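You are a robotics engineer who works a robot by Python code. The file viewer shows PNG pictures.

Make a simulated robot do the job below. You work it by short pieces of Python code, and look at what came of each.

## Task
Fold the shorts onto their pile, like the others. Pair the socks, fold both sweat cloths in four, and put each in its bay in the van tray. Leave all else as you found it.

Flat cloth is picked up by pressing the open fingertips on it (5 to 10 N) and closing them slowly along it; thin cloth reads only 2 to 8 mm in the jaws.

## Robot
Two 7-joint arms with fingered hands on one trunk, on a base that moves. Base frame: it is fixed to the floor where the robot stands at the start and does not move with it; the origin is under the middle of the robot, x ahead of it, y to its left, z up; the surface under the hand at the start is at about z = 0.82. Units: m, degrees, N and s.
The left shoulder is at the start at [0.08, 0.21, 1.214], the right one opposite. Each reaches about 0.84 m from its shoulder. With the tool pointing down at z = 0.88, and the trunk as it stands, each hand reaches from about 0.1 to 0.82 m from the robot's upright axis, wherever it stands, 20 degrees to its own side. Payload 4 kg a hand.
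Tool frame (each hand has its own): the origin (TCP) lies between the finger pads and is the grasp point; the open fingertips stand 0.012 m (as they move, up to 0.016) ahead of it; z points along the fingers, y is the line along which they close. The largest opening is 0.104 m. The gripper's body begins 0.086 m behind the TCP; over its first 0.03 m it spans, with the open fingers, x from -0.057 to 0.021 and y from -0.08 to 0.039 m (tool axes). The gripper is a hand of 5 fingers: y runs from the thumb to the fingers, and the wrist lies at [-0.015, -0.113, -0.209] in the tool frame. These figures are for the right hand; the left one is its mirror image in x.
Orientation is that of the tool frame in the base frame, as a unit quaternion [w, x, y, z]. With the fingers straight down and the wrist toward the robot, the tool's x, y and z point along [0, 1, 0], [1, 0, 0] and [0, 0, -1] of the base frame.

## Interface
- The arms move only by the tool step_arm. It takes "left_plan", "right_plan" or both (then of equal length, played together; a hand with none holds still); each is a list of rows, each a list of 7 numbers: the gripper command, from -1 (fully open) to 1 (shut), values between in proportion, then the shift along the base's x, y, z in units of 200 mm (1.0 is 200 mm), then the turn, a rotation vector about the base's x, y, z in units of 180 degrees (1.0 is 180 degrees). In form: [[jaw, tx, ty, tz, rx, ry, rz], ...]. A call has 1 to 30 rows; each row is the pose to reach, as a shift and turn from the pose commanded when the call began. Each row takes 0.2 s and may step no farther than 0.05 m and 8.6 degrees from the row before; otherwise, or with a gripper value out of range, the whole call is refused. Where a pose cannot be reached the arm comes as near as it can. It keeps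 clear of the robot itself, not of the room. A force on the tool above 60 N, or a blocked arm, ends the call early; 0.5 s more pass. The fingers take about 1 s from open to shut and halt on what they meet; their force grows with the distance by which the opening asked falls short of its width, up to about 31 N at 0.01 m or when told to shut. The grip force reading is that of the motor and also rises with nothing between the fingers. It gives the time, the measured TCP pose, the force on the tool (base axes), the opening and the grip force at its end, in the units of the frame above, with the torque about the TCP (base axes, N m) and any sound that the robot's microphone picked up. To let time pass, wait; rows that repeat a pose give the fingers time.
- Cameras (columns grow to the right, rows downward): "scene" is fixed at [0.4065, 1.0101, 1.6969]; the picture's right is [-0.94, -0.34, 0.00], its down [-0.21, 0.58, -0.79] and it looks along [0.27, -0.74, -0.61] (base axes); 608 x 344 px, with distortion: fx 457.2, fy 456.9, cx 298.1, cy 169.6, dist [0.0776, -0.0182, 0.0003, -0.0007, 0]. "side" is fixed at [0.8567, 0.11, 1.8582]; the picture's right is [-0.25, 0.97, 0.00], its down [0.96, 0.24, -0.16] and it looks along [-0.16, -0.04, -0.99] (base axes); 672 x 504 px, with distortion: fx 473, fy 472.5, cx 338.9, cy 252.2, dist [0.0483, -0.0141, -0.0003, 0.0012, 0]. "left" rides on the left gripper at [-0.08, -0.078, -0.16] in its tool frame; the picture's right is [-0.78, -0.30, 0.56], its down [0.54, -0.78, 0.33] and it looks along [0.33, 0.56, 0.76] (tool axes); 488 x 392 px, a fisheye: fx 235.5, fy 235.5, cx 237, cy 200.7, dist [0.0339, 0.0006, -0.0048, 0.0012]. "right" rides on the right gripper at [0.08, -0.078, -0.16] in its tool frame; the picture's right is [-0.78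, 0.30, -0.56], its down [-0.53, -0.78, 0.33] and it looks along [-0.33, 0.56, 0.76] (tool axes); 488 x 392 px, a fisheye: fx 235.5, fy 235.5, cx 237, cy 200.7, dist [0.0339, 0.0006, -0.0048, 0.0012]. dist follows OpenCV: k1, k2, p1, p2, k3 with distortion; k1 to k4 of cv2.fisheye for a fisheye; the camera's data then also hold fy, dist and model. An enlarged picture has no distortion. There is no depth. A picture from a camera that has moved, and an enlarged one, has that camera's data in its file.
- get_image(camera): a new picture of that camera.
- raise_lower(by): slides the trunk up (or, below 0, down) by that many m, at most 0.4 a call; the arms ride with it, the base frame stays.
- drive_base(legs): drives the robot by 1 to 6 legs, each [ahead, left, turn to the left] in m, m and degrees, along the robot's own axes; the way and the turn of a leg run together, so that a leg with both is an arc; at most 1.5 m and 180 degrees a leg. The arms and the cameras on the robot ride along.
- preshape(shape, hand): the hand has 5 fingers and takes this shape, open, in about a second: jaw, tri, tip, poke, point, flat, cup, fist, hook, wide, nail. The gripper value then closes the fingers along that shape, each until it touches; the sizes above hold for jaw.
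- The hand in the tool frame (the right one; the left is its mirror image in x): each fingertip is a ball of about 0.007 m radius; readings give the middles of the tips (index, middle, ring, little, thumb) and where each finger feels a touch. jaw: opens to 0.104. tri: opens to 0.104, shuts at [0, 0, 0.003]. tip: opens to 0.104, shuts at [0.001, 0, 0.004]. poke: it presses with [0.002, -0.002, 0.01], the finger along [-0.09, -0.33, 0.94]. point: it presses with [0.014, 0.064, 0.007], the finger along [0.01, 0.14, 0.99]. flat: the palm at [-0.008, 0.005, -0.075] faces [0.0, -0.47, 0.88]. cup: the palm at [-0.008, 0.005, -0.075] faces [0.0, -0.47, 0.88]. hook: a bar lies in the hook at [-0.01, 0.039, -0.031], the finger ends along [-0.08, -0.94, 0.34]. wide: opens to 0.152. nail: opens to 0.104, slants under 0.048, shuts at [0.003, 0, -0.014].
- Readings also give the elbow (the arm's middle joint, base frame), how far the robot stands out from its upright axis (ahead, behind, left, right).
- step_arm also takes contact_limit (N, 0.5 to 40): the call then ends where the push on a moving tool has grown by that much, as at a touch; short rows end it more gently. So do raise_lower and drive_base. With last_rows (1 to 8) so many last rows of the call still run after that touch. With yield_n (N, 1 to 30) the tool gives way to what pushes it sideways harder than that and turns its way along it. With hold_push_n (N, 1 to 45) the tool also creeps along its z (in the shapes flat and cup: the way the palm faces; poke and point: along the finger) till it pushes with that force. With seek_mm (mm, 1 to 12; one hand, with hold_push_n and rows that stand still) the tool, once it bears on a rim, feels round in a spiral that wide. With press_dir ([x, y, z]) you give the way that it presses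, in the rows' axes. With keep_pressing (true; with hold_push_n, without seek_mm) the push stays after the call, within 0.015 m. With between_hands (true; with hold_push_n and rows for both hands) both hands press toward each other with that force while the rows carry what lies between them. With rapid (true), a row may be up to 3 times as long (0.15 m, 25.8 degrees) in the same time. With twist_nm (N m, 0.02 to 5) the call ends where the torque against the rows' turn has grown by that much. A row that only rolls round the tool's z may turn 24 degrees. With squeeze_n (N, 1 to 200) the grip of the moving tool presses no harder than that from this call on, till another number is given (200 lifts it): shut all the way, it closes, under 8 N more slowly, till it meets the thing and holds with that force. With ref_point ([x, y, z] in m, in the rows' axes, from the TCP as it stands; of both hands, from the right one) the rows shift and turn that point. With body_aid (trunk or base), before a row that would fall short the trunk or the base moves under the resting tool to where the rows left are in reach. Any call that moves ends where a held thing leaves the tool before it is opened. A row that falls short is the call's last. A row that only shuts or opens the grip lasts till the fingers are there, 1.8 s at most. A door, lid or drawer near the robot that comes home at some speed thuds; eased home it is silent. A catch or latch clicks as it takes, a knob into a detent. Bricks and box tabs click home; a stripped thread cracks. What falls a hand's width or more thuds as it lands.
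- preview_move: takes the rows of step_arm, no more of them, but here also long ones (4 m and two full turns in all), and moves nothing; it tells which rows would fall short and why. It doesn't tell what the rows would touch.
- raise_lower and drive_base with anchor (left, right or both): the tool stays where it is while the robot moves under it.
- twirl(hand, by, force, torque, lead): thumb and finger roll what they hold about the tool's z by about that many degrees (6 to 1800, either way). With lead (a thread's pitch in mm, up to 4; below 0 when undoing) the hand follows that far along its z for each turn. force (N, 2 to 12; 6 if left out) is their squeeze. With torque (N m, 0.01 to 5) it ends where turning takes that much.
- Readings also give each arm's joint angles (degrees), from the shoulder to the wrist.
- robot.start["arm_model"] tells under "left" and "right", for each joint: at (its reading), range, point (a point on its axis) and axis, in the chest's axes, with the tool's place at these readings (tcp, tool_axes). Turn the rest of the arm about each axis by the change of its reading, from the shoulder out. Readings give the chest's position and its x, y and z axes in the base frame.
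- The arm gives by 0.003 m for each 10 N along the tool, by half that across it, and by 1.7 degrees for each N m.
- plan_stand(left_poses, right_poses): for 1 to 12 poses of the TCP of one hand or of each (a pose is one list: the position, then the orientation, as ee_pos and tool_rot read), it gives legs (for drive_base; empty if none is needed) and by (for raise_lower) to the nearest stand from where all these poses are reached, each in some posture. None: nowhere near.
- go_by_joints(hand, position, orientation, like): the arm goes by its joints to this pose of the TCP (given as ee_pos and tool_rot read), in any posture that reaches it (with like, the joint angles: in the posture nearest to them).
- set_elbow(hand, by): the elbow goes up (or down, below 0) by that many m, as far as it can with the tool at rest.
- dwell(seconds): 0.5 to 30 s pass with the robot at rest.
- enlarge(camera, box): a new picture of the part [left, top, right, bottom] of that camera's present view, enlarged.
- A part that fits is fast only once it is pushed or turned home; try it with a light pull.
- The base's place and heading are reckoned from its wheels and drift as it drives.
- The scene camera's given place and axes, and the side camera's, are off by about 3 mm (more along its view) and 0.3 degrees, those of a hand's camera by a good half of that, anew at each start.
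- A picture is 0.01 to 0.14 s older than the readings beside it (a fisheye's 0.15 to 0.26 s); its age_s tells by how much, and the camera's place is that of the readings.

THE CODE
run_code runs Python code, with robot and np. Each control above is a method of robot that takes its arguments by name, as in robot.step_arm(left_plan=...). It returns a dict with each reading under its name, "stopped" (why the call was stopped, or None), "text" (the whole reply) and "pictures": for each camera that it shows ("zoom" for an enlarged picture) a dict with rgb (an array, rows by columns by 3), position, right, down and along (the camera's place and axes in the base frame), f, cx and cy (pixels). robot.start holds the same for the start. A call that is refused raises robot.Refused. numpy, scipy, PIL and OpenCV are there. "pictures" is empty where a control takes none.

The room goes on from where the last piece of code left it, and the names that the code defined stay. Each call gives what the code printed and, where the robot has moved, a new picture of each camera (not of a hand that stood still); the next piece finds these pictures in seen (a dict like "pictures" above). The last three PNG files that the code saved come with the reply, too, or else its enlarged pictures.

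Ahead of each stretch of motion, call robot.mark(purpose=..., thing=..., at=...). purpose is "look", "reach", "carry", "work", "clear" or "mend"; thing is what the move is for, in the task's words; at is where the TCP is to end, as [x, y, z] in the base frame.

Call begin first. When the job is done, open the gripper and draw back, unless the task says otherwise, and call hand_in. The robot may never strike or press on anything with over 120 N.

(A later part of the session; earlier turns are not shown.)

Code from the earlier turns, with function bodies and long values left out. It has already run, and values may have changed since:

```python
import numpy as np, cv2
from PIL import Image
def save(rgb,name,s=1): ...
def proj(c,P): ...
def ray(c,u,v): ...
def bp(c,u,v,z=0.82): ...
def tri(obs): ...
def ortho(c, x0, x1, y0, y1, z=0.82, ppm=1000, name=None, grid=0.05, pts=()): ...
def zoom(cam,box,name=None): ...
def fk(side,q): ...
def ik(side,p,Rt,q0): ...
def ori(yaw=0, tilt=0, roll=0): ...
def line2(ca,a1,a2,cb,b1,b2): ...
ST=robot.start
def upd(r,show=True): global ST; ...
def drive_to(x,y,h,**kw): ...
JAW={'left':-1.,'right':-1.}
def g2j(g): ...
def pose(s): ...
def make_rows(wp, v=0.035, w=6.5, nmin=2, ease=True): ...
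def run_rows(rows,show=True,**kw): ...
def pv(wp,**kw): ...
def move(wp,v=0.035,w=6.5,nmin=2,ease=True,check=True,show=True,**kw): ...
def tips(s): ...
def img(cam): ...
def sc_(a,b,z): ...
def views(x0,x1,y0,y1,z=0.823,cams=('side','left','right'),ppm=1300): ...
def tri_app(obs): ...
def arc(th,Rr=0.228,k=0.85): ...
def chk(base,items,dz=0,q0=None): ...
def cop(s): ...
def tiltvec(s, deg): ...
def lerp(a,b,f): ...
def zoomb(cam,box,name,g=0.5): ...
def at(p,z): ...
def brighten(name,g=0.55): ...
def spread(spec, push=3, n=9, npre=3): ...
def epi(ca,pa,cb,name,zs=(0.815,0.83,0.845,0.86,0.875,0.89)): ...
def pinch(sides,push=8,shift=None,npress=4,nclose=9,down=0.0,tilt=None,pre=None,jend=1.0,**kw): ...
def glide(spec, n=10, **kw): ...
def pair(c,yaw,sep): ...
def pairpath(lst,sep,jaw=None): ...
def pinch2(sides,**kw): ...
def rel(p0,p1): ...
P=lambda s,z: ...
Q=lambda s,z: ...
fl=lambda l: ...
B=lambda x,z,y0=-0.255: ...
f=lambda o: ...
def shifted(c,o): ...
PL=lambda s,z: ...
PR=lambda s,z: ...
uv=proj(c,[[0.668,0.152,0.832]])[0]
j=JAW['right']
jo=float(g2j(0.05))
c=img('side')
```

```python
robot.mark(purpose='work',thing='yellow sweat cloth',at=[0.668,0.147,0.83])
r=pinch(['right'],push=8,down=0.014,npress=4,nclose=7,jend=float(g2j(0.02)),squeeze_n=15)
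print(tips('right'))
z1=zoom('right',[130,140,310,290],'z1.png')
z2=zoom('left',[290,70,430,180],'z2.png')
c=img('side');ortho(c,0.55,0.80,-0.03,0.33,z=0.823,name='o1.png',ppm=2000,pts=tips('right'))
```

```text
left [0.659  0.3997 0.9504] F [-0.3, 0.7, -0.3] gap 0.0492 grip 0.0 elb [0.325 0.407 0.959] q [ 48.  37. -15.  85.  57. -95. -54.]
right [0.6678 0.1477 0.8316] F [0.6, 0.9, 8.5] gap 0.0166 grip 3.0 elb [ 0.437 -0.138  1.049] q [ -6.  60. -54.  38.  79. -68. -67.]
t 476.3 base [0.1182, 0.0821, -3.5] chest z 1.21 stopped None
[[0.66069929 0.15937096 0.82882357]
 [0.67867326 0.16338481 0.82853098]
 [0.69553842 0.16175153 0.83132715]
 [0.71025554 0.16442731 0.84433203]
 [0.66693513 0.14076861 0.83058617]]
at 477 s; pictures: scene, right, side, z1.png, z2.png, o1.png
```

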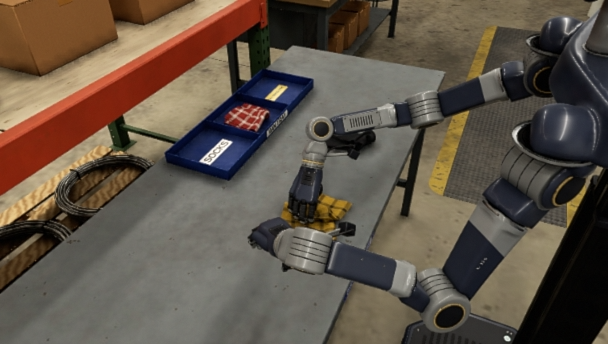

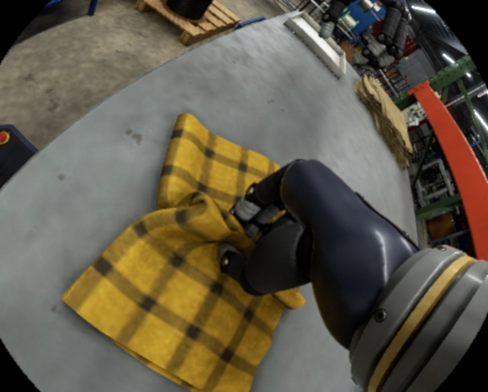

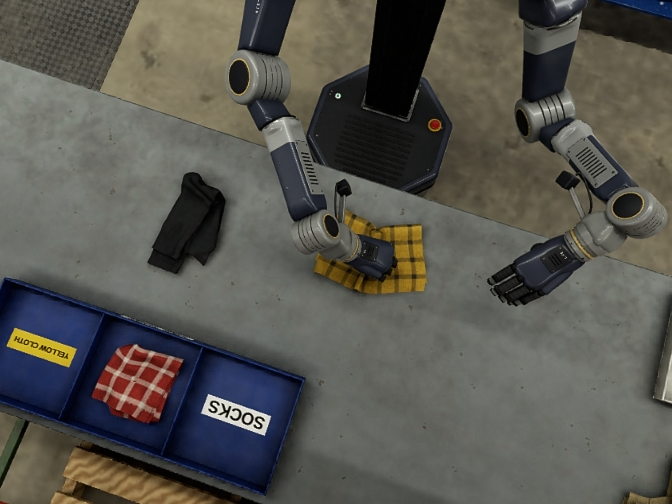

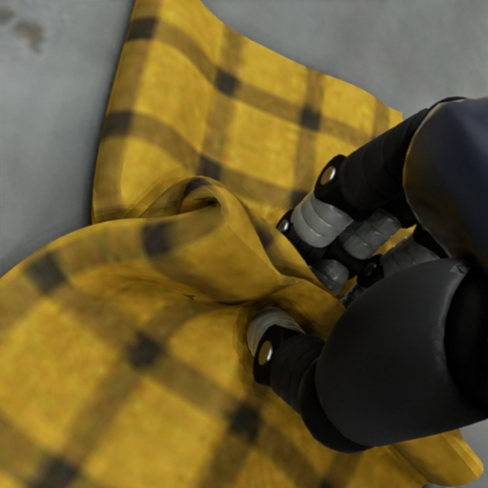

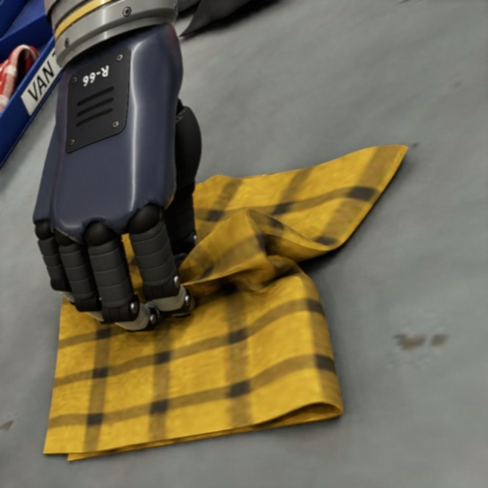

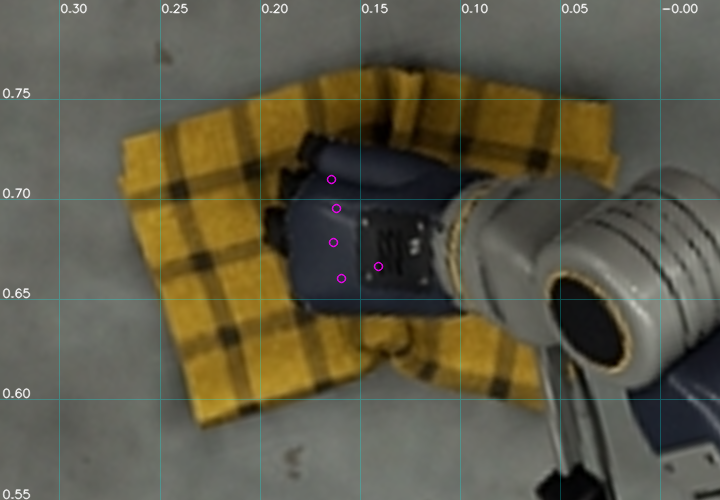

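```python
robot.mark(purpose='work',thing='yellow sweat cloth',at=[0.668,0.147,0.87])
run_rows({'right_plan':fl([[0.8,0,0,0,0,0,0],[0.92,0,0,0,0,0,0],[1.0,0,0,0,0,0,0],[1.0,0,0,0,0,0,0]])},hold_push_n=8,squeeze_n=15)
print(tips('right'))
p,R=pose('right')
move({'right':[(np.array([p[0],p[1],0.875]),None,None)]},v=0.012)
print(tips('right'))
z1=zoom('right',[130,140,310,290],'z1.png')
z2=zoom('left',[280,50,440,190],'z2.png')
c=img('side');ortho(c,0.55,0.80,-0.03,0.33,z=0.823,name='o1.png',ppm=2000,pts=tips('right'))
```

```text
left [0.6592 0.3995 0.9502] F [0.4, 0.7, -0.3] gap 0.0492 grip 0.0 elb [0.325 0.407 0.959] q [ 48.  37. -15.  85.  57. -95. -54.]
right [0.6677 0.1471 0.8332] F [-0.7, 1.3, 6.8] gap 0.0111 grip 14.8 elb [ 0.437 -0.138  1.049] q [ -6.  60. -54.  38.  79. -68. -67.]
t 477.9 base [0.1182, 0.0821, -3.5] chest z 1.2099 stopped None
[[0.66137997 0.15848004 0.83001222]
 [0.67844287 0.15979497 0.82957806]
 [0.69584399 0.15741959 0.83174336]
 [0.71079986 0.1596588  0.8451134 ]
 [0.66797428 0.14220674 0.83219963]]
left [0.6595 0.3997 0.9501] F [0.2, 0.0, 0.5] gap 0.0492 grip 0.0 elb [0.326 0.405 0.959] q [ 48.  37. -15.  85.  57. -95. -54.]
right [0.6681 0.1451 0.8713] F [-0.4, 0.1, -0.1] gap 0.0084 grip 15.4 elb [ 0.442 -0.148  1.064] q [ -4.  62. -54.  44.  78. -73. -62.]
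t 479.3 base [0.1182, 0.0821, -3.5] chest z 1.2102 stopped None
[[0.66131953 0.15553736 0.86703659]
 [0.6772019  0.15631664 0.86823365]
 [0.69569052 0.15419327 0.87034842]
 [0.71018249 0.15749488 0.88333042]
 [0.66748418 0.13996801 0.8702307 ]]
at 479 s; pictures: scene, right, side, z1.png, z2.png, o1.png
```

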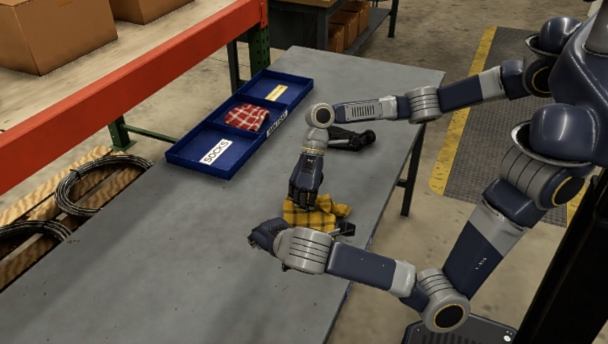

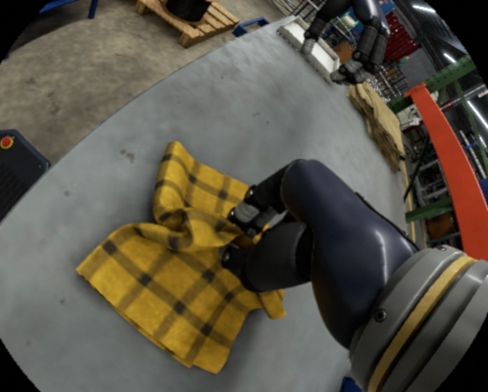

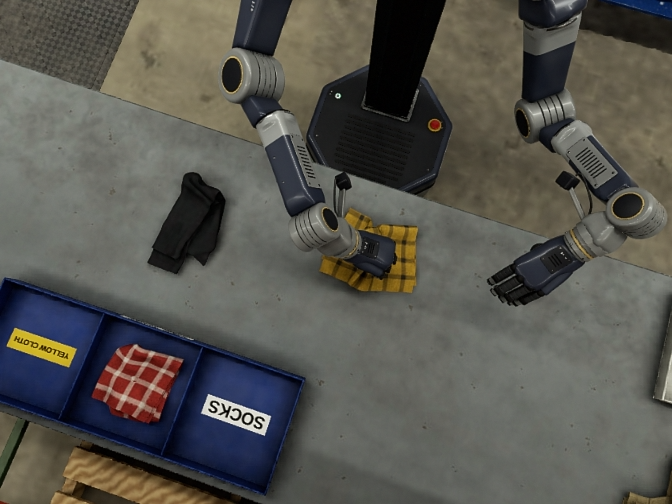

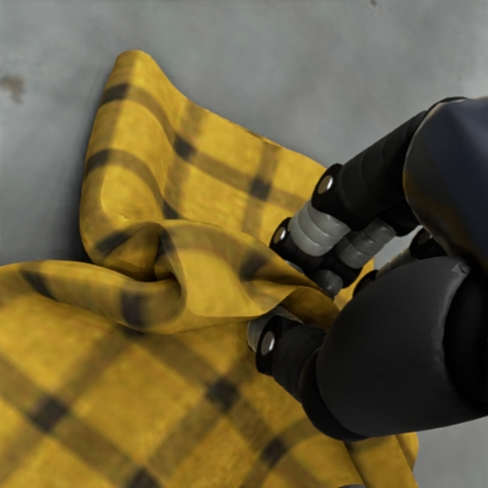

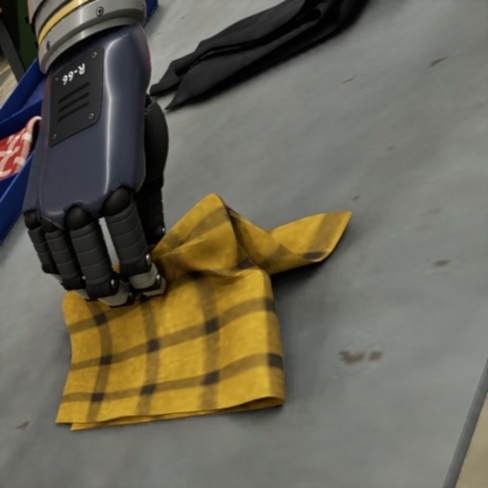

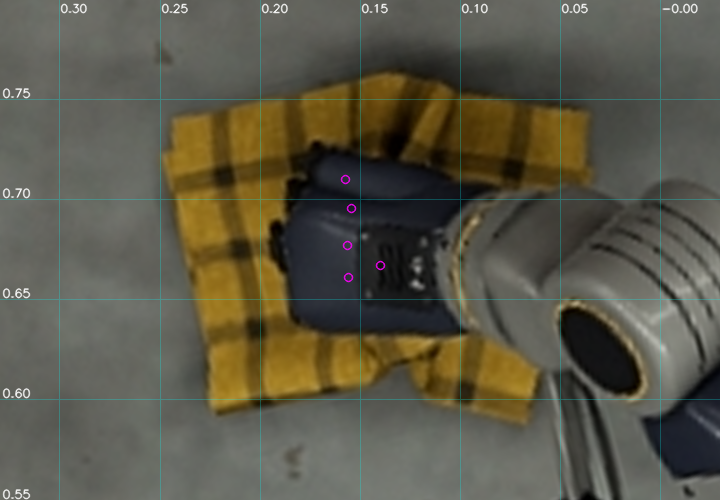

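```python
p,R=pose('right')
robot.mark(purpose='carry',thing='yellow sweat cloth',at=[0.66,0.0,1.03])
wp={'right':[(np.array([p[0],p[1],0.985]),ori(92,2),None),(np.array([0.665,0.10,1.02]),ori(55,8),None),(np.array([0.66,0.0,1.03]),ori(-4.3,18),None)]}
rows=make_rows(wp,0.025,6.5,2,True);print(len(rows['right_plan']));print(robot.preview_move(**rows)['text'])
```

```text
22
every row is in reach
right fingertips at the last pose, as now bent (base frame): [[0.672, 0.007, 1.028], [0.67, -0.009, 1.029], [0.665, -0.027, 1.03], [0.662, -0.042, 1.043], [0.655, 0.003, 1.026]]
at 479 s; pictures: scene, side
```

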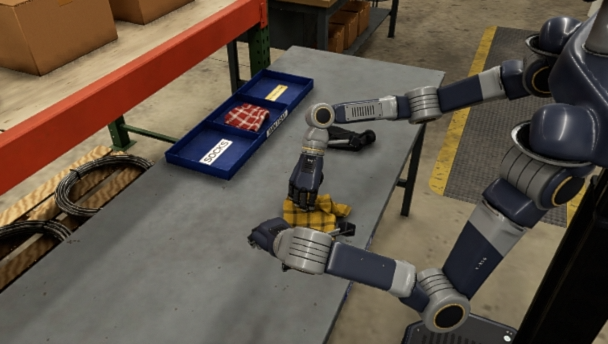

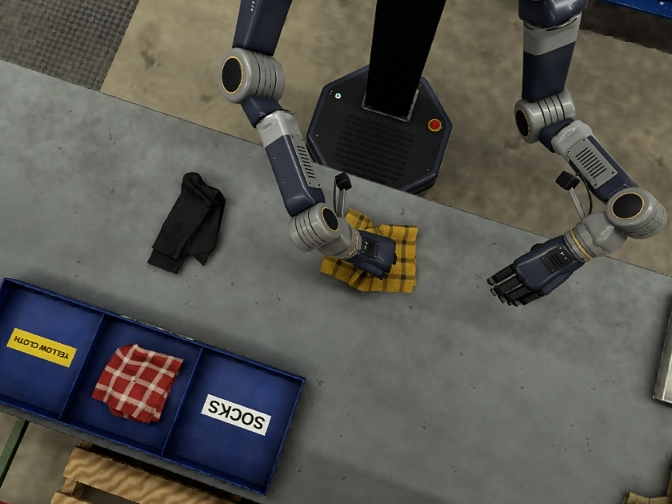

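```python
robot.mark(purpose='carry',thing='yellow sweat cloth',at=[0.68,-0.11,1.03])
wp={'right':[(np.array([p[0],p[1],0.985]),ori(92,2),None),(np.array([0.67,0.06,1.02]),ori(52,9),None),(np.array([0.68,-0.11,1.03]),ori(-4.3,18),None)]}
move(wp,v=0.022,w=6)
for i,cn in enumerate(['left','scene','right']):
    c=img(cn);uv=proj(c,[[0.68,-0.11,0.96]])[0];print(uv)
    h={'left':45,'scene':45,'right':110}[cn]
    zoom(cn,[int(max(0,uv[0]-h*1.2)),int(max(0,uv[1]-h)),int(uv[0]+h*1.2),int(uv[1]+h)],'z%d.png'%(i+1))
```

```text
left [0.6595 0.3991 0.9502] F [-0.5, 0.5, 0.3] gap 0.0492 grip 0.1 elb [0.324 0.404 0.958] q [ 48.  37. -15.  85.  57. -95. -54.]
right [ 0.6808 -0.1065  1.0279] F [-0.5, 0.5, 0.0] gap 0.0081 grip 15.3 elb [ 0.346 -0.278  1.   ] q [ 34.  48. -56. 108.  13. -84.  36.]
t 485.0 base [0.1182, 0.0821, -3.5] chest z 1.2111 stopped None
[351.90508204  -3.07699962]
[340.11715254 128.7128295 ]
[194.27013399 274.5787245 ]
at 485 s; pictures: scene, right, side, z1.png, z2.png, z3.png
```

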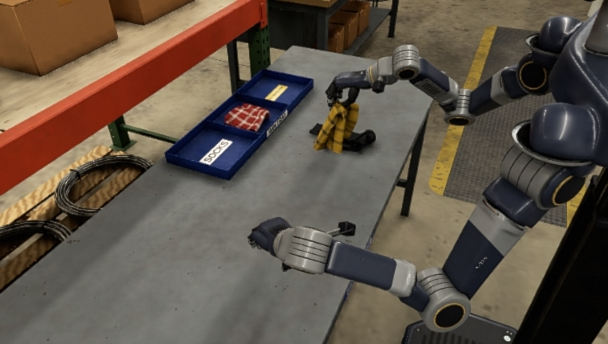

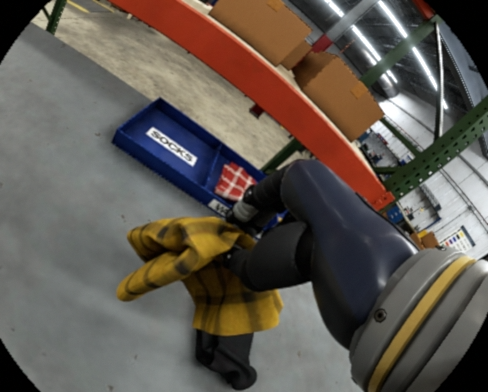

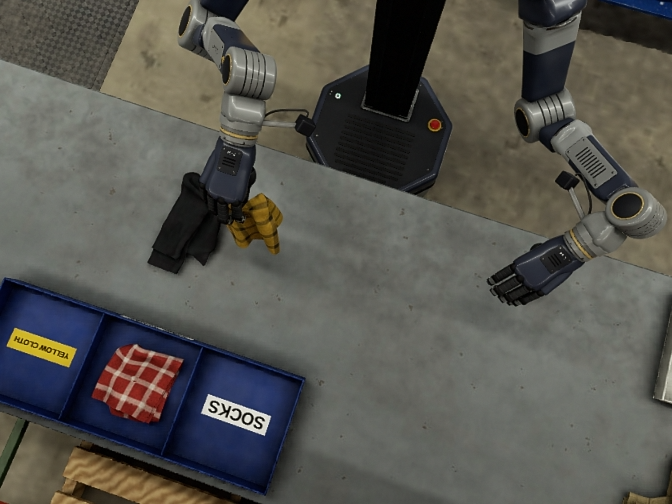

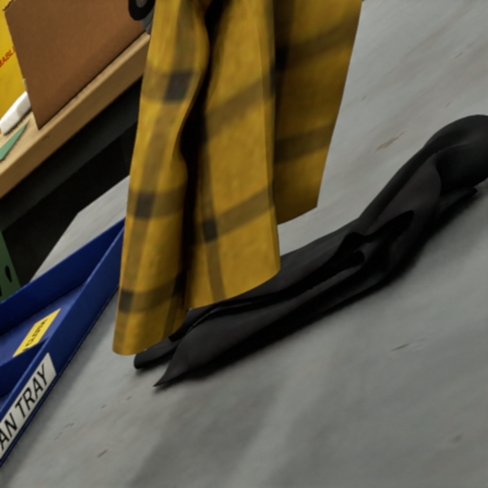

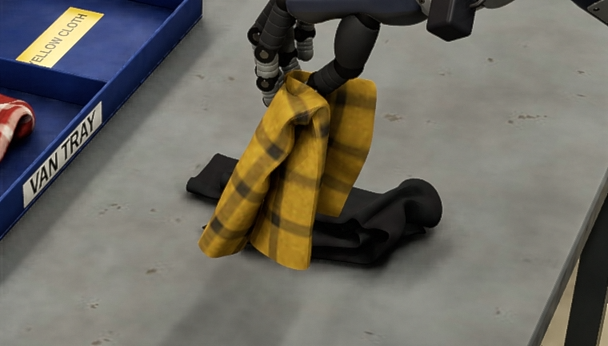

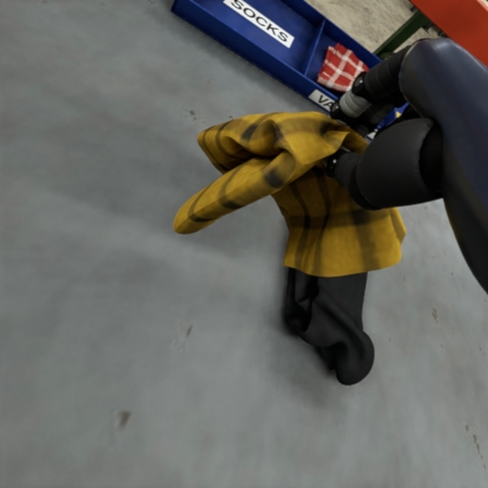

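```python
zoom('side',[195,170,305,270],'z1.png')
zoom('right',[100,190,310,350],'z2.png')
zoom('scene',[305,85,375,165],'z3.png')
print(tips('right'))
```

```text
[[ 0.69287653 -0.100637    1.02735896]
 [ 0.69240696 -0.11724385  1.02814139]
 [ 0.68679662 -0.13489001  1.02959639]
 [ 0.68285368 -0.14852417  1.04232364]
 [ 0.67669046 -0.10731847  1.02448506]]
at 486 s; pictures: z1.png, z2.png, z3.png
```

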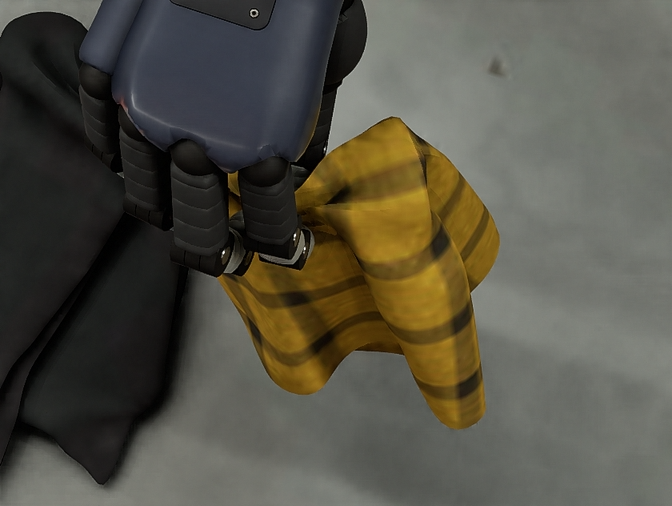

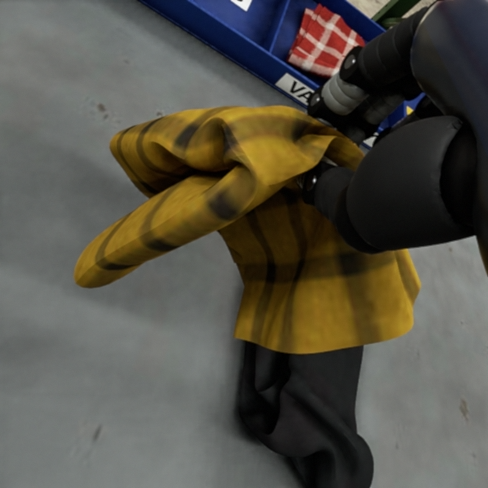

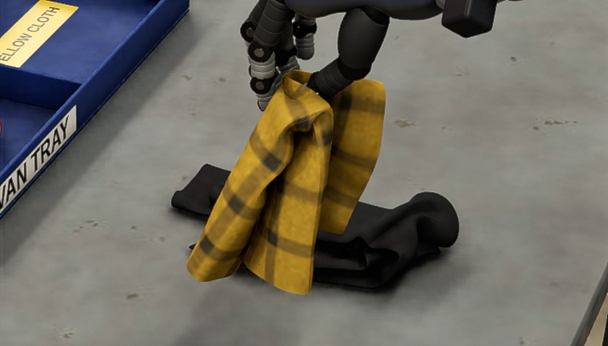

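```python
z1=zoom('side',[195,170,305,270]);z2=zoom('right',[100,190,310,350]);z3=zoom('scene',[305,85,375,165])
p,R=pose('right')
for n,o in dict(A=[(z1,460,425),(z2,112,140),(z3,200,278)],B=[(z1,497,255),(z2,80,280),(z3,305,293)],C=[(z1,397,120),(z2,235,215),(z3,322,112)],E=[(z2,240,338),(z3,345,232)],F=[(z2,410,335),(z3,375,85)],F2=[(z2,420,290),(z3,375,85)]).items():
    P,e=tri(o);print(n,np.round(P-p,3),np.round(e,4))
print(np.round(bp(z1,300,392,0.9)-p,3),np.round(bp(z1,380,352,0.9)-p,3))
```

```text
A [ 0.054  0.059 -0.122] [0.0098 0.0135 0.0063]
B [-0.02   0.047 -0.127] [0.0091 0.0128 0.0077]
C [-0.026  0.024  0.001] [0.0024 0.0155 0.014 ]
E [-0.03  -0.044 -0.127] [0.0073 0.0073]
F [-0.032 -0.099 -0.04 ] [0.0097 0.0097]
F2 [-0.026 -0.088 -0.027] [0.0007 0.0007]
[ 0.064 -0.015 -0.128] [ 0.04   0.012 -0.128]
at 486 s; pictures: 833_zoom.png, 834_zoom.png, 835_zoom.png
```

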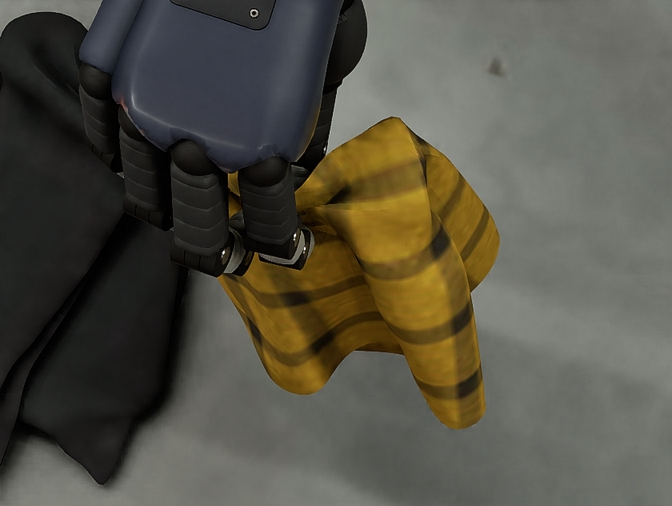

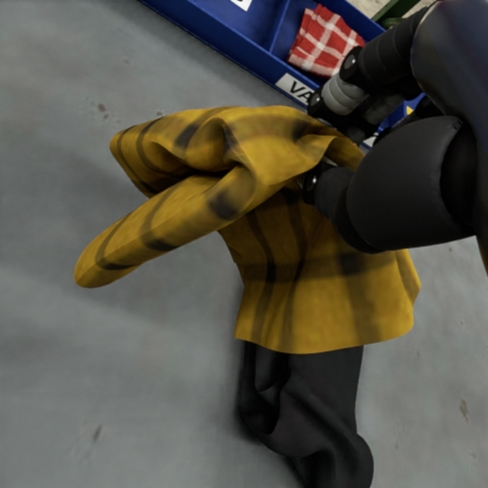

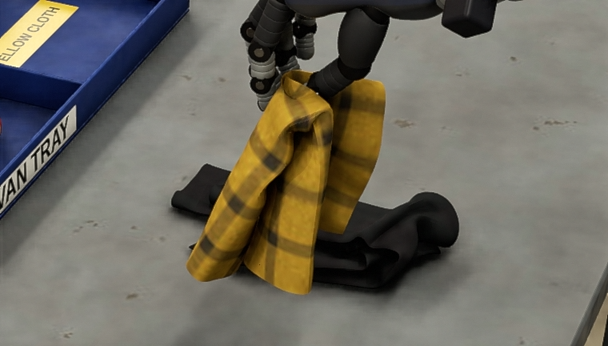

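```python
robot.mark(purpose='carry',thing='yellow sweat cloth',at=[0.71,-0.49,1.03])
drive_to(0.15,-0.30,-4.0)
V=views(0.52,0.92,-0.45,-0.05,z=0.83,cams=('side','left','right'),ppm=1500)
```

```text
left [0.6914 0.0116 0.9504] F [0.4, -0.2, -1.5] gap 0.0492 grip 0.1 elb [0.356 0.023 0.961] q [ 48.  37. -15.  85.  57. -95. -54.]
right [ 0.7046 -0.4961  1.028 ] F [-0.3, -0.4, 0.2] gap 0.0081 grip 14.8 elb [ 0.368 -0.66   1.004] q [ 34.  48. -56. 108.  13. -84.  36.]
t 488.8 base [0.1439, -0.2947, -4.8] chest z 1.2096 stopped None
at 489 s; pictures: scene, right, left, side, o1.png, o2.png, o3.png
```

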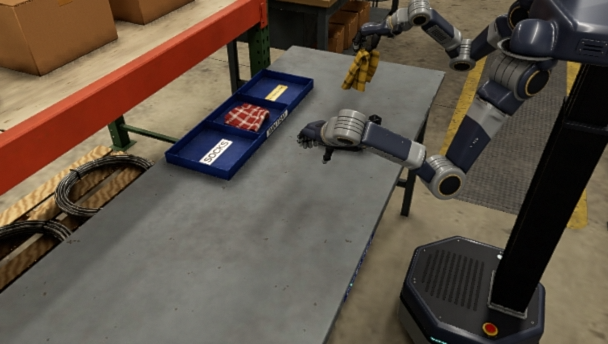

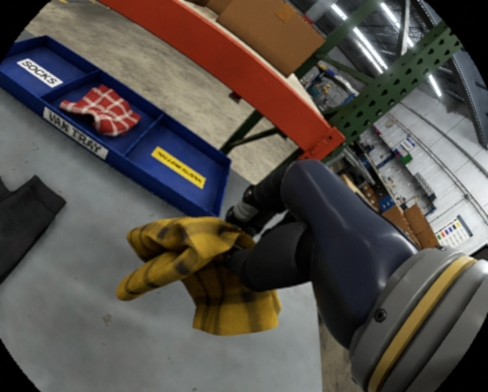

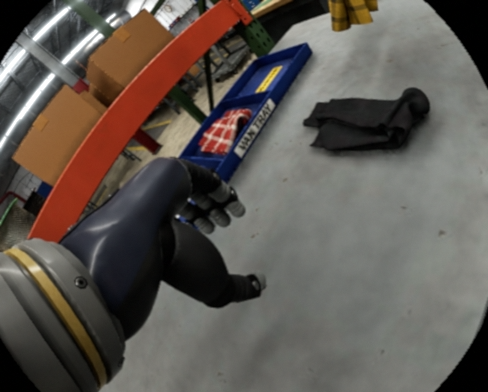

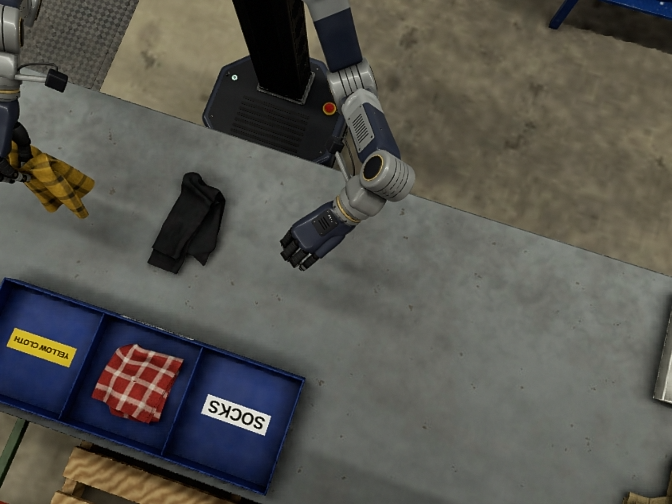

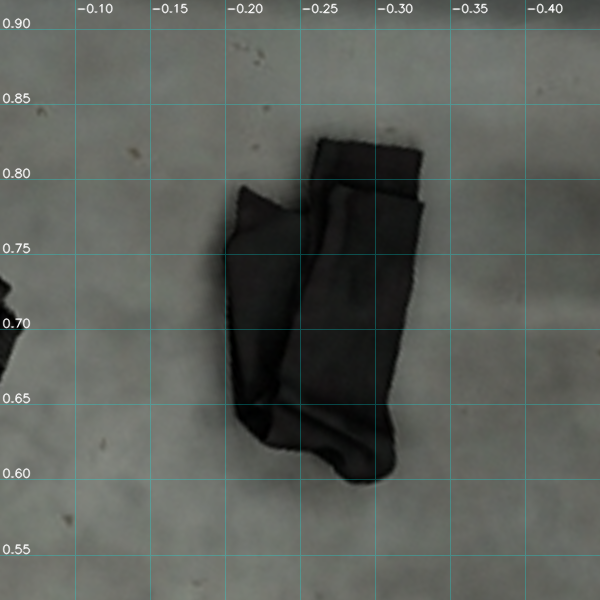

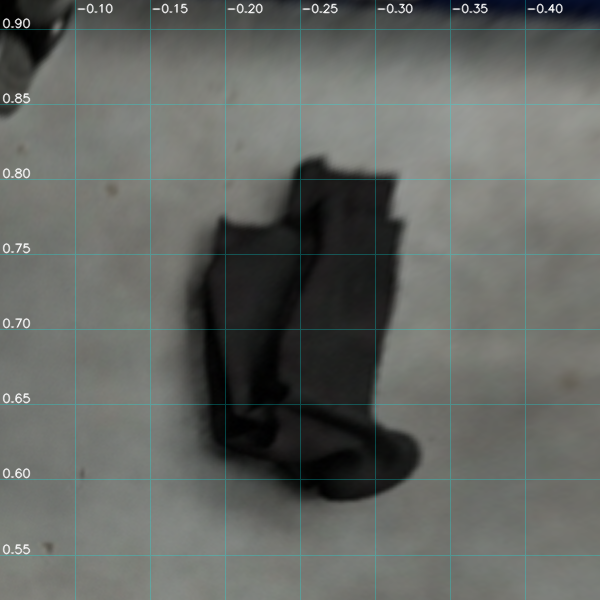

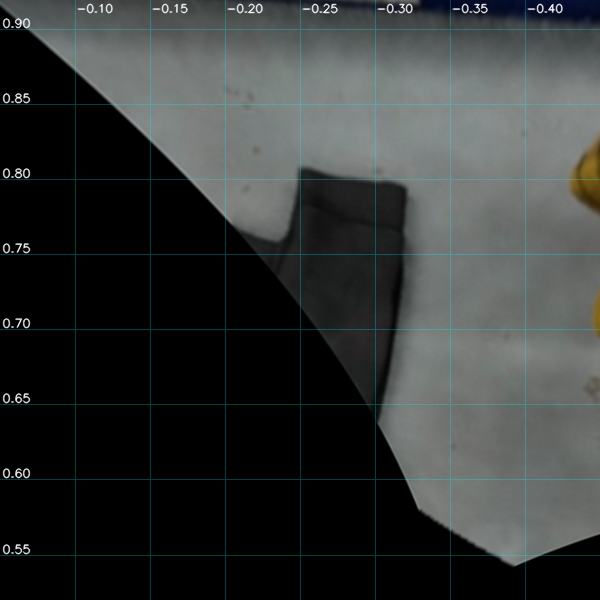

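```python
def zb(cam,box,name,g=0.5):
    c=zoom(cam,box);a=(c['rgb']/255.)**g*255;Image.fromarray(a.astype('uint8')).save(name);return c
s1=zb('side',[135,160,245,280],'z1.png')
s2=zb('left',[295,70,445,170],'z2.png')
s3=zb('left',[365,75,440,160],'z3.png')
```

```text
at 490 s; pictures: z1.png, z2.png, z3.png
```

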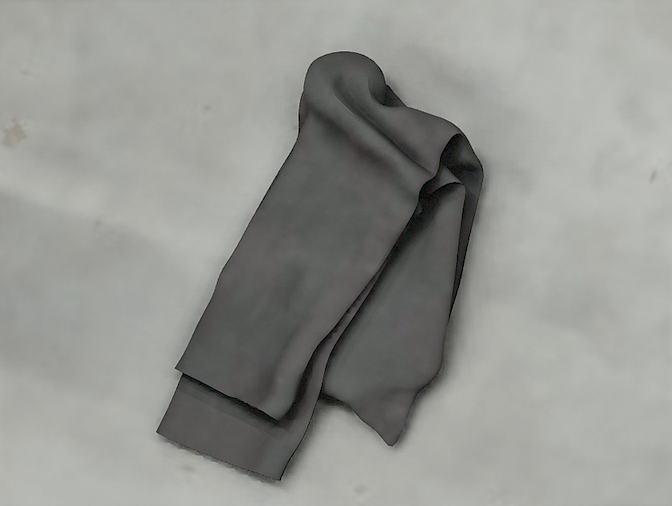

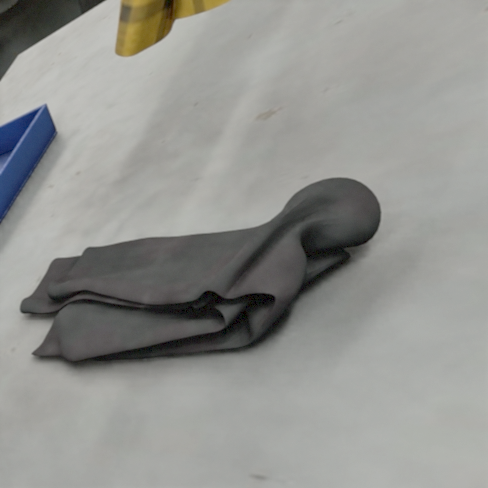

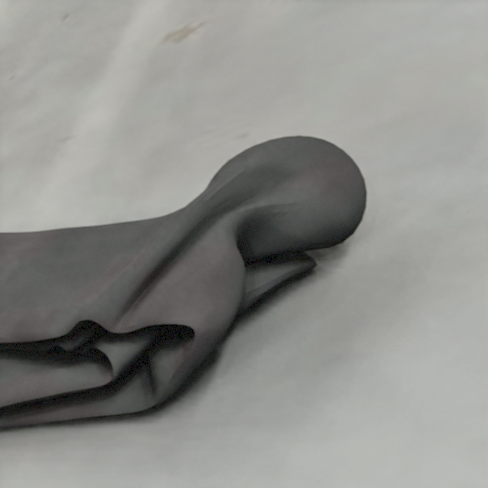

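```python
robot.mark(purpose='reach',thing='socks',at=[0.618,-0.248,0.865])
j80=float(g2j(0.08))
move({'left':[(np.array([0.63,-0.19,0.93]),ori(-25,6),j80),(np.array([0.618,-0.248,0.875]),ori(-20,4),j80)]},v=0.035)
print(tips('left'))
V=views(0.52,0.86,-0.40,-0.10,z=0.828,cams=('side','left'),ppm=1800)
c=zoom('left',[160,150,400,350]);Image.fromarray(((c['rgb']/255.)**0.55*255).astype('uint8')).save('z3.png')
```

```text
left [ 0.6167 -0.2491  0.8742] F [0.1, 0.2, 0.6] gap 0.0783 grip 0.0 elb [ 0.275 -0.075  0.918] q [ 17.  10. -36. 111.   2. -78.   6.]
right [ 0.7045 -0.4961  1.028 ] F [-0.6, 0.7, -0.2] gap 0.0081 grip 15.0 elb [ 0.368 -0.66   1.004] q [ 34.  48. -56. 108.  13. -84.  36.]
t 492.7 base [0.1439, -0.2947, -4.8] chest z 1.2096 stopped None
[[ 0.65804588 -0.27047055  0.87340784]
 [ 0.66508619 -0.25473078  0.87315535]
 [ 0.67110171 -0.23903488  0.87644657]
 [ 0.67380716 -0.22530083  0.89030068]
 [ 0.57202205 -0.23291514  0.86849555]]
at 493 s; pictures: scene, left, side, o1.png, o2.png, z3.png
```

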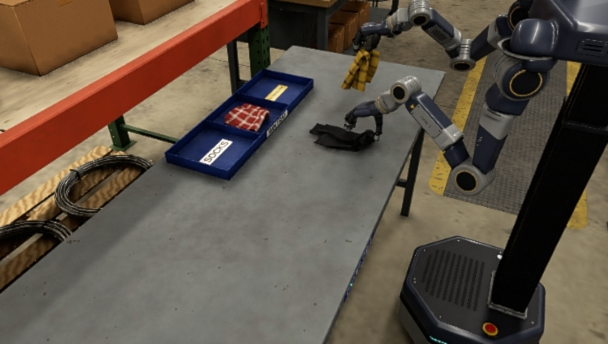

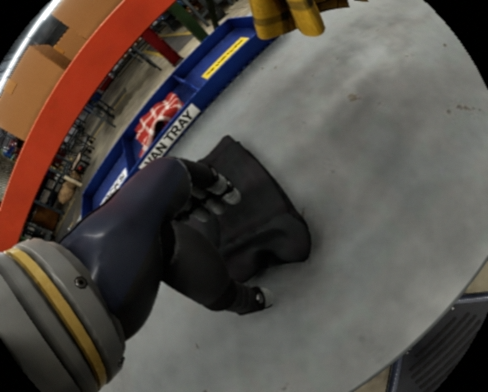

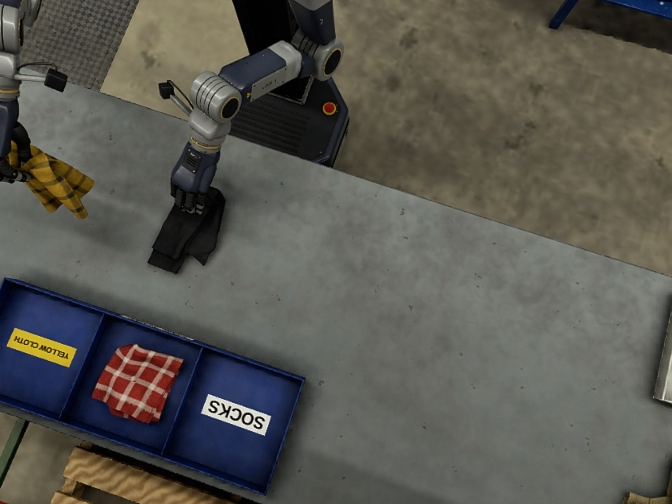

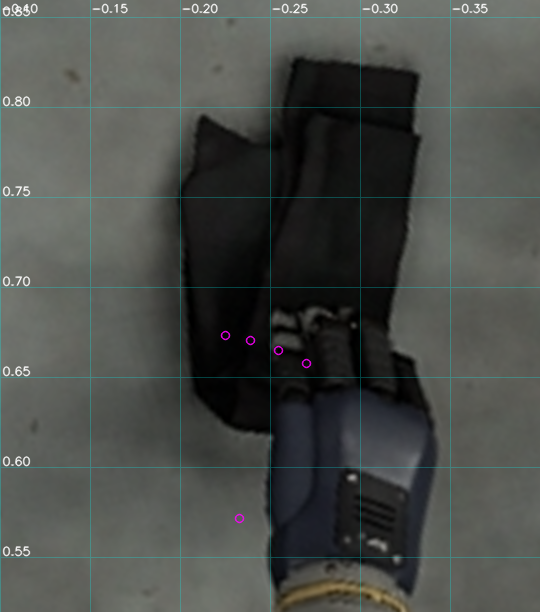

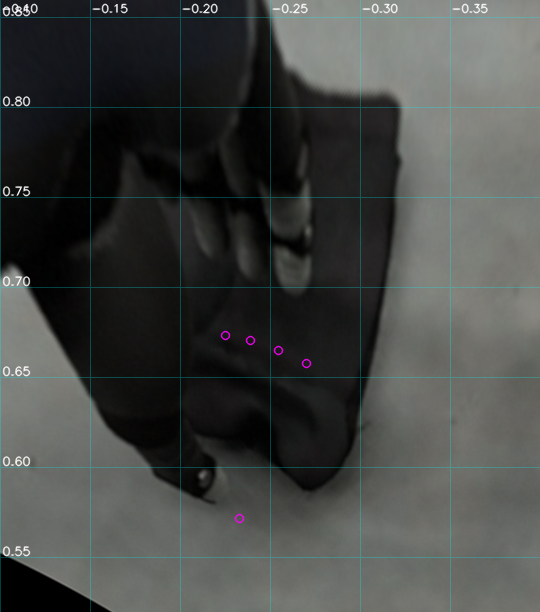

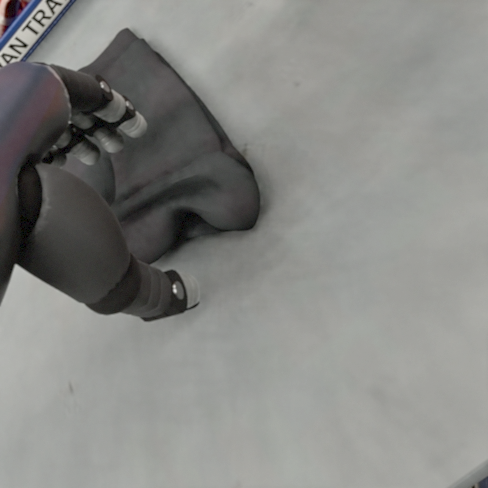

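```python
robot.mark(purpose='reach',thing='socks',at=[0.627,-0.25,0.832])
move({'left':[(np.array([0.628,-0.25,0.838]),ori(-20,3),j80)]},v=0.015,show=False)
r=pinch(['left'],push=7,down=0.005,npress=3,nclose=9,jend=1.0,squeeze_n=15)
print(tips('left'))
def zg(cam,box,name,g=0.55):
    c=zoom(cam,box);Image.fromarray(((c['rgb']/255.)**g*255).astype('uint8')).save(name);return c
zg('left',[160,150,360,310],'z1.png');zg('scene',[300,100,390,165],'z2.png')
```

```text
left [ 0.6292 -0.2496  0.8356] F [0.3, -0.9, 6.6] gap 0.0173 grip 15.0 elb [ 0.267 -0.073  0.911] q [ 17.   9. -35. 104.   2. -71.   5.]
right [ 0.7041 -0.4961  1.0281] F [-0.5, 0.0, -0.5] gap 0.0081 grip 14.9 elb [ 0.368 -0.66   1.004] q [ 34.  48. -56. 108.  13. -84.  36.]
t 498.1 base [0.1439, -0.2947, -4.8] chest z 1.2113 stopped None
[[ 0.64054624 -0.2598817   0.83326987]
 [ 0.6454858  -0.24444149  0.83367066]
 [ 0.64849537 -0.22713262  0.83482189]
 [ 0.65488833 -0.213106    0.8488634 ]
 [ 0.62222552 -0.2485582   0.8355633 ]]
at 498 s; pictures: scene, left, side, z1.png, z2.png
```

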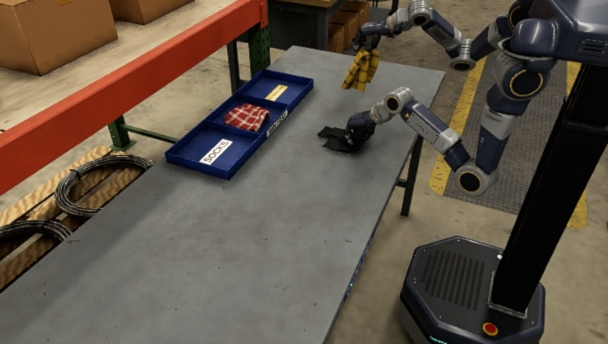

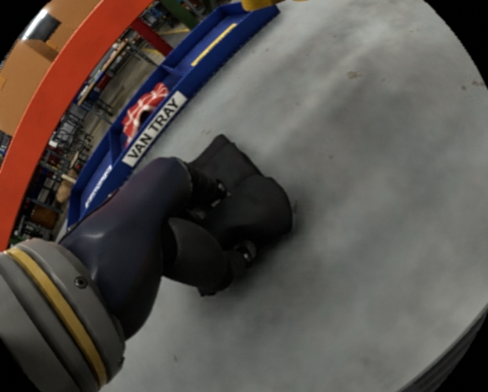

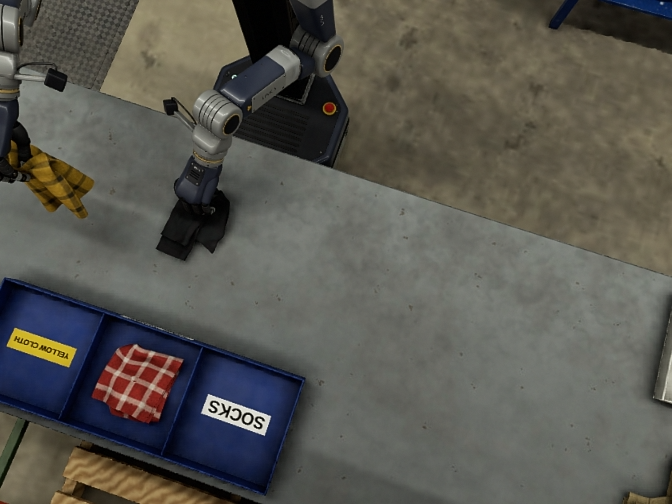

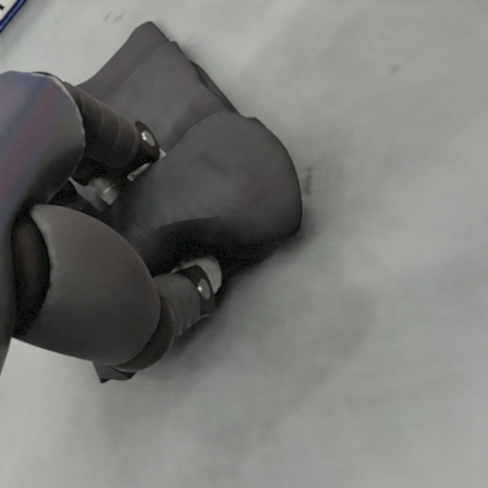

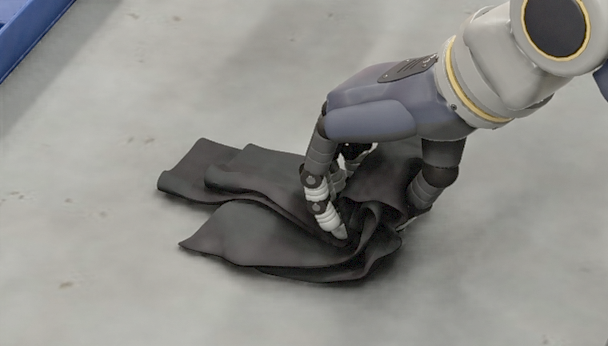

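```python
robot.mark(purpose='carry',thing='socks',at=[0.67,-0.245,0.95])
move({'left':[(np.array([0.64,-0.25,0.885]),ori(-18,6),None),(np.array([0.67,-0.245,0.95]),ori(-14,12),None)]},v=0.02)
print(tips('left'))
zg('left',[140,130,380,330],'z1.png');zg('scene',[290,75,390,165],'z2.png');zg('side',[130,160,260,290],'z3.png')
```

```text
left [ 0.6706 -0.2431  0.9446] F [0.0, -1.0, -0.9] gap 0.0124 grip 15.4 elb [ 0.338 -0.067  0.927] q [ 13.  23. -33. 110.   2. -82.  14.]
right [ 0.7045 -0.496   1.0281] F [-0.5, -0.7, 0.2] gap 0.0081 grip 15.5 elb [ 0.368 -0.66   1.004] q [ 34.  48. -56. 108.  13. -84.  36.]
t 500.2 base [0.1439, -0.2947, -4.8] chest z 1.21 stopped None
[[ 0.68298335 -0.25195002  0.94308676]
 [ 0.68563422 -0.23519448  0.94329809]
 [ 0.68611049 -0.21820593  0.9457358 ]
 [ 0.6882648  -0.20327641  0.95816675]
 [ 0.66401231 -0.24321565  0.94223803]]
at 501 s; pictures: scene, left, side, z1.png, z2.png, z3.png
```

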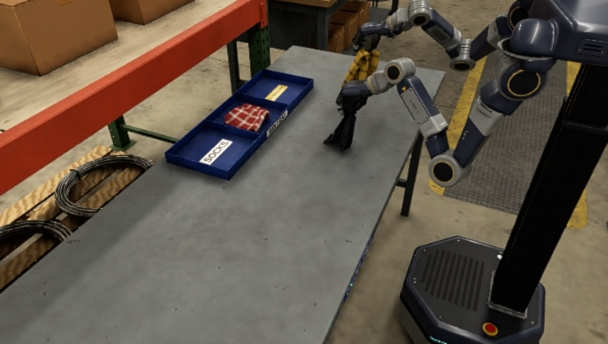

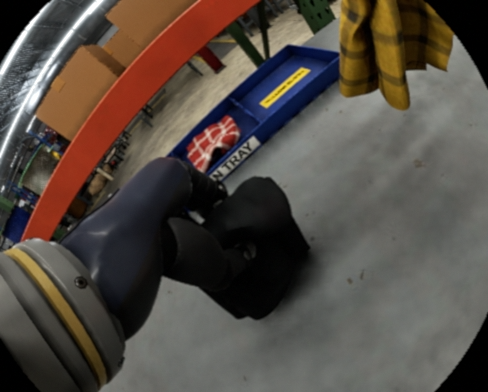

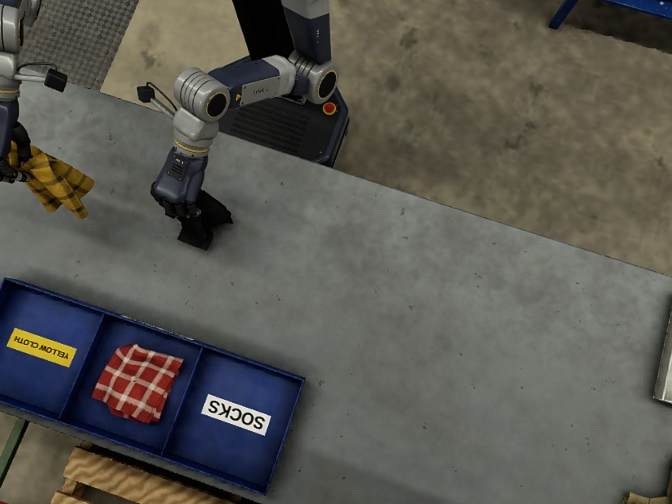

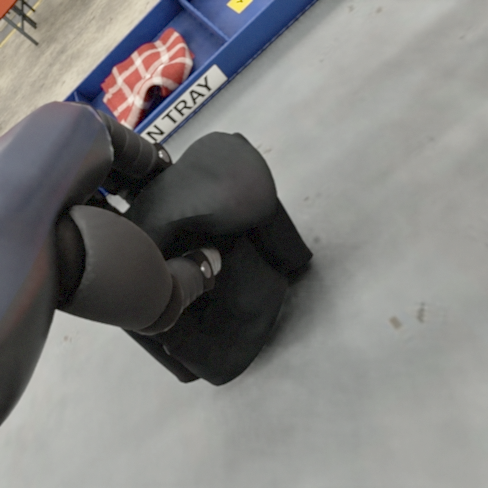

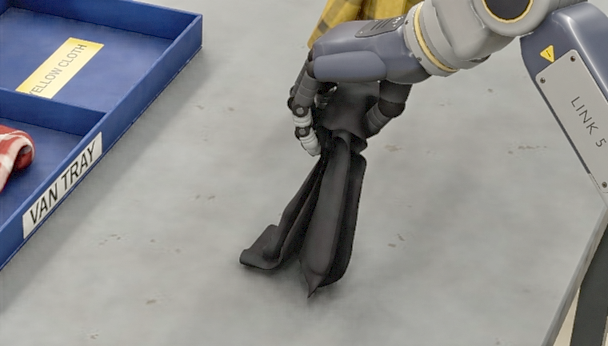

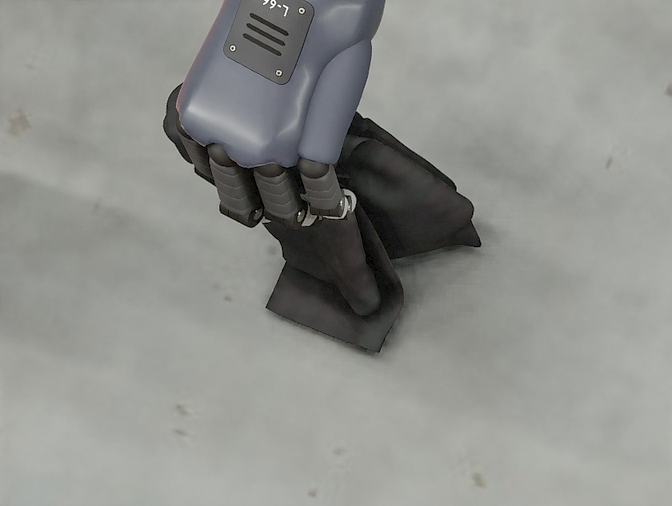

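```python
wl=[(np.array([0.69,-0.235,1.0]),ori(-12,15),None),(np.array([0.71,-0.16,1.04]),ori(-8,20),None),(np.array([0.73,-0.06,1.045]),ori(-4.3,22),None)]
wr=[(np.array([0.69,-0.485,0.965]),ori(-4.3,-8),None),(np.array([0.745,-0.482,0.925]),ori(-4.3,-10),None),(np.array([0.81,-0.485,0.893]),ori(-4.3,-10),None)]
rows=make_rows({'left':wl,'right':wr},0.02,5,2,True);print(len(rows['right_plan']));print(robot.preview_move(**rows)['text'])
print(robot.start['arm_model']['right'])
```

```text
17
every row is in reach
left fingertips at the last pose, as now bent (base frame): [[0.744, -0.068, 1.048], [0.743, -0.051, 1.047], [0.74, -0.034, 1.049], [0.738, -0.019, 1.061], [0.723, -0.063, 1.043]]
right fingertips at the last pose, as now bent (base frame): [[0.82, -0.478, 0.888], [0.82, -0.495, 0.889], [0.815, -0.512, 0.891], [0.817, -0.527, 0.904], [0.804, -0.485, 0.894]]
{'at': [4.76, 30.4, -5.6, 108.81, 2.28, -101.96, 2.25], 'range': [[-107.0, 107.0], [-66.0, 124.0], [-147.0, 147.0], [2.0, 147.0], [-164.0, 164.0], [-115.0, 115.0], [-172.0, 172.0]], 'point': [[0.0768, -0.2101, 0.0703], [0.077, -0.2101, 0.0003], [0.1225, -0.2138, -0.0772], [0.2116, -0.2232, -0.2682], [0.2592, -0.2189, -0.1826], [0.3924, -0.2111, -0.0282], [0.4347, -0.2111, -0.084]], 'axis': [[0.0025, 0.0001, -1.0], [-0.0831, -0.9965, -0.0003], [0.5064, -0.042, -0.8613], [0.0011, -0.9988, 0.0494], [0.6529, 0.0381, 0.7565], [0.0313, -0.9992, 0.0234], [0.605, 0.0003, -0.7962]], 'slides': [False, False, False, False, False, False, False], 'tcp': [0.5067, -0.196, -0.237], 'tool_axes': [[0.0, 1.0, 0.0004], [1.0, 0.0, 0.004], [0.004, 0.0004, -1.0]]}
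at 501 s; pictures: scene, side
```

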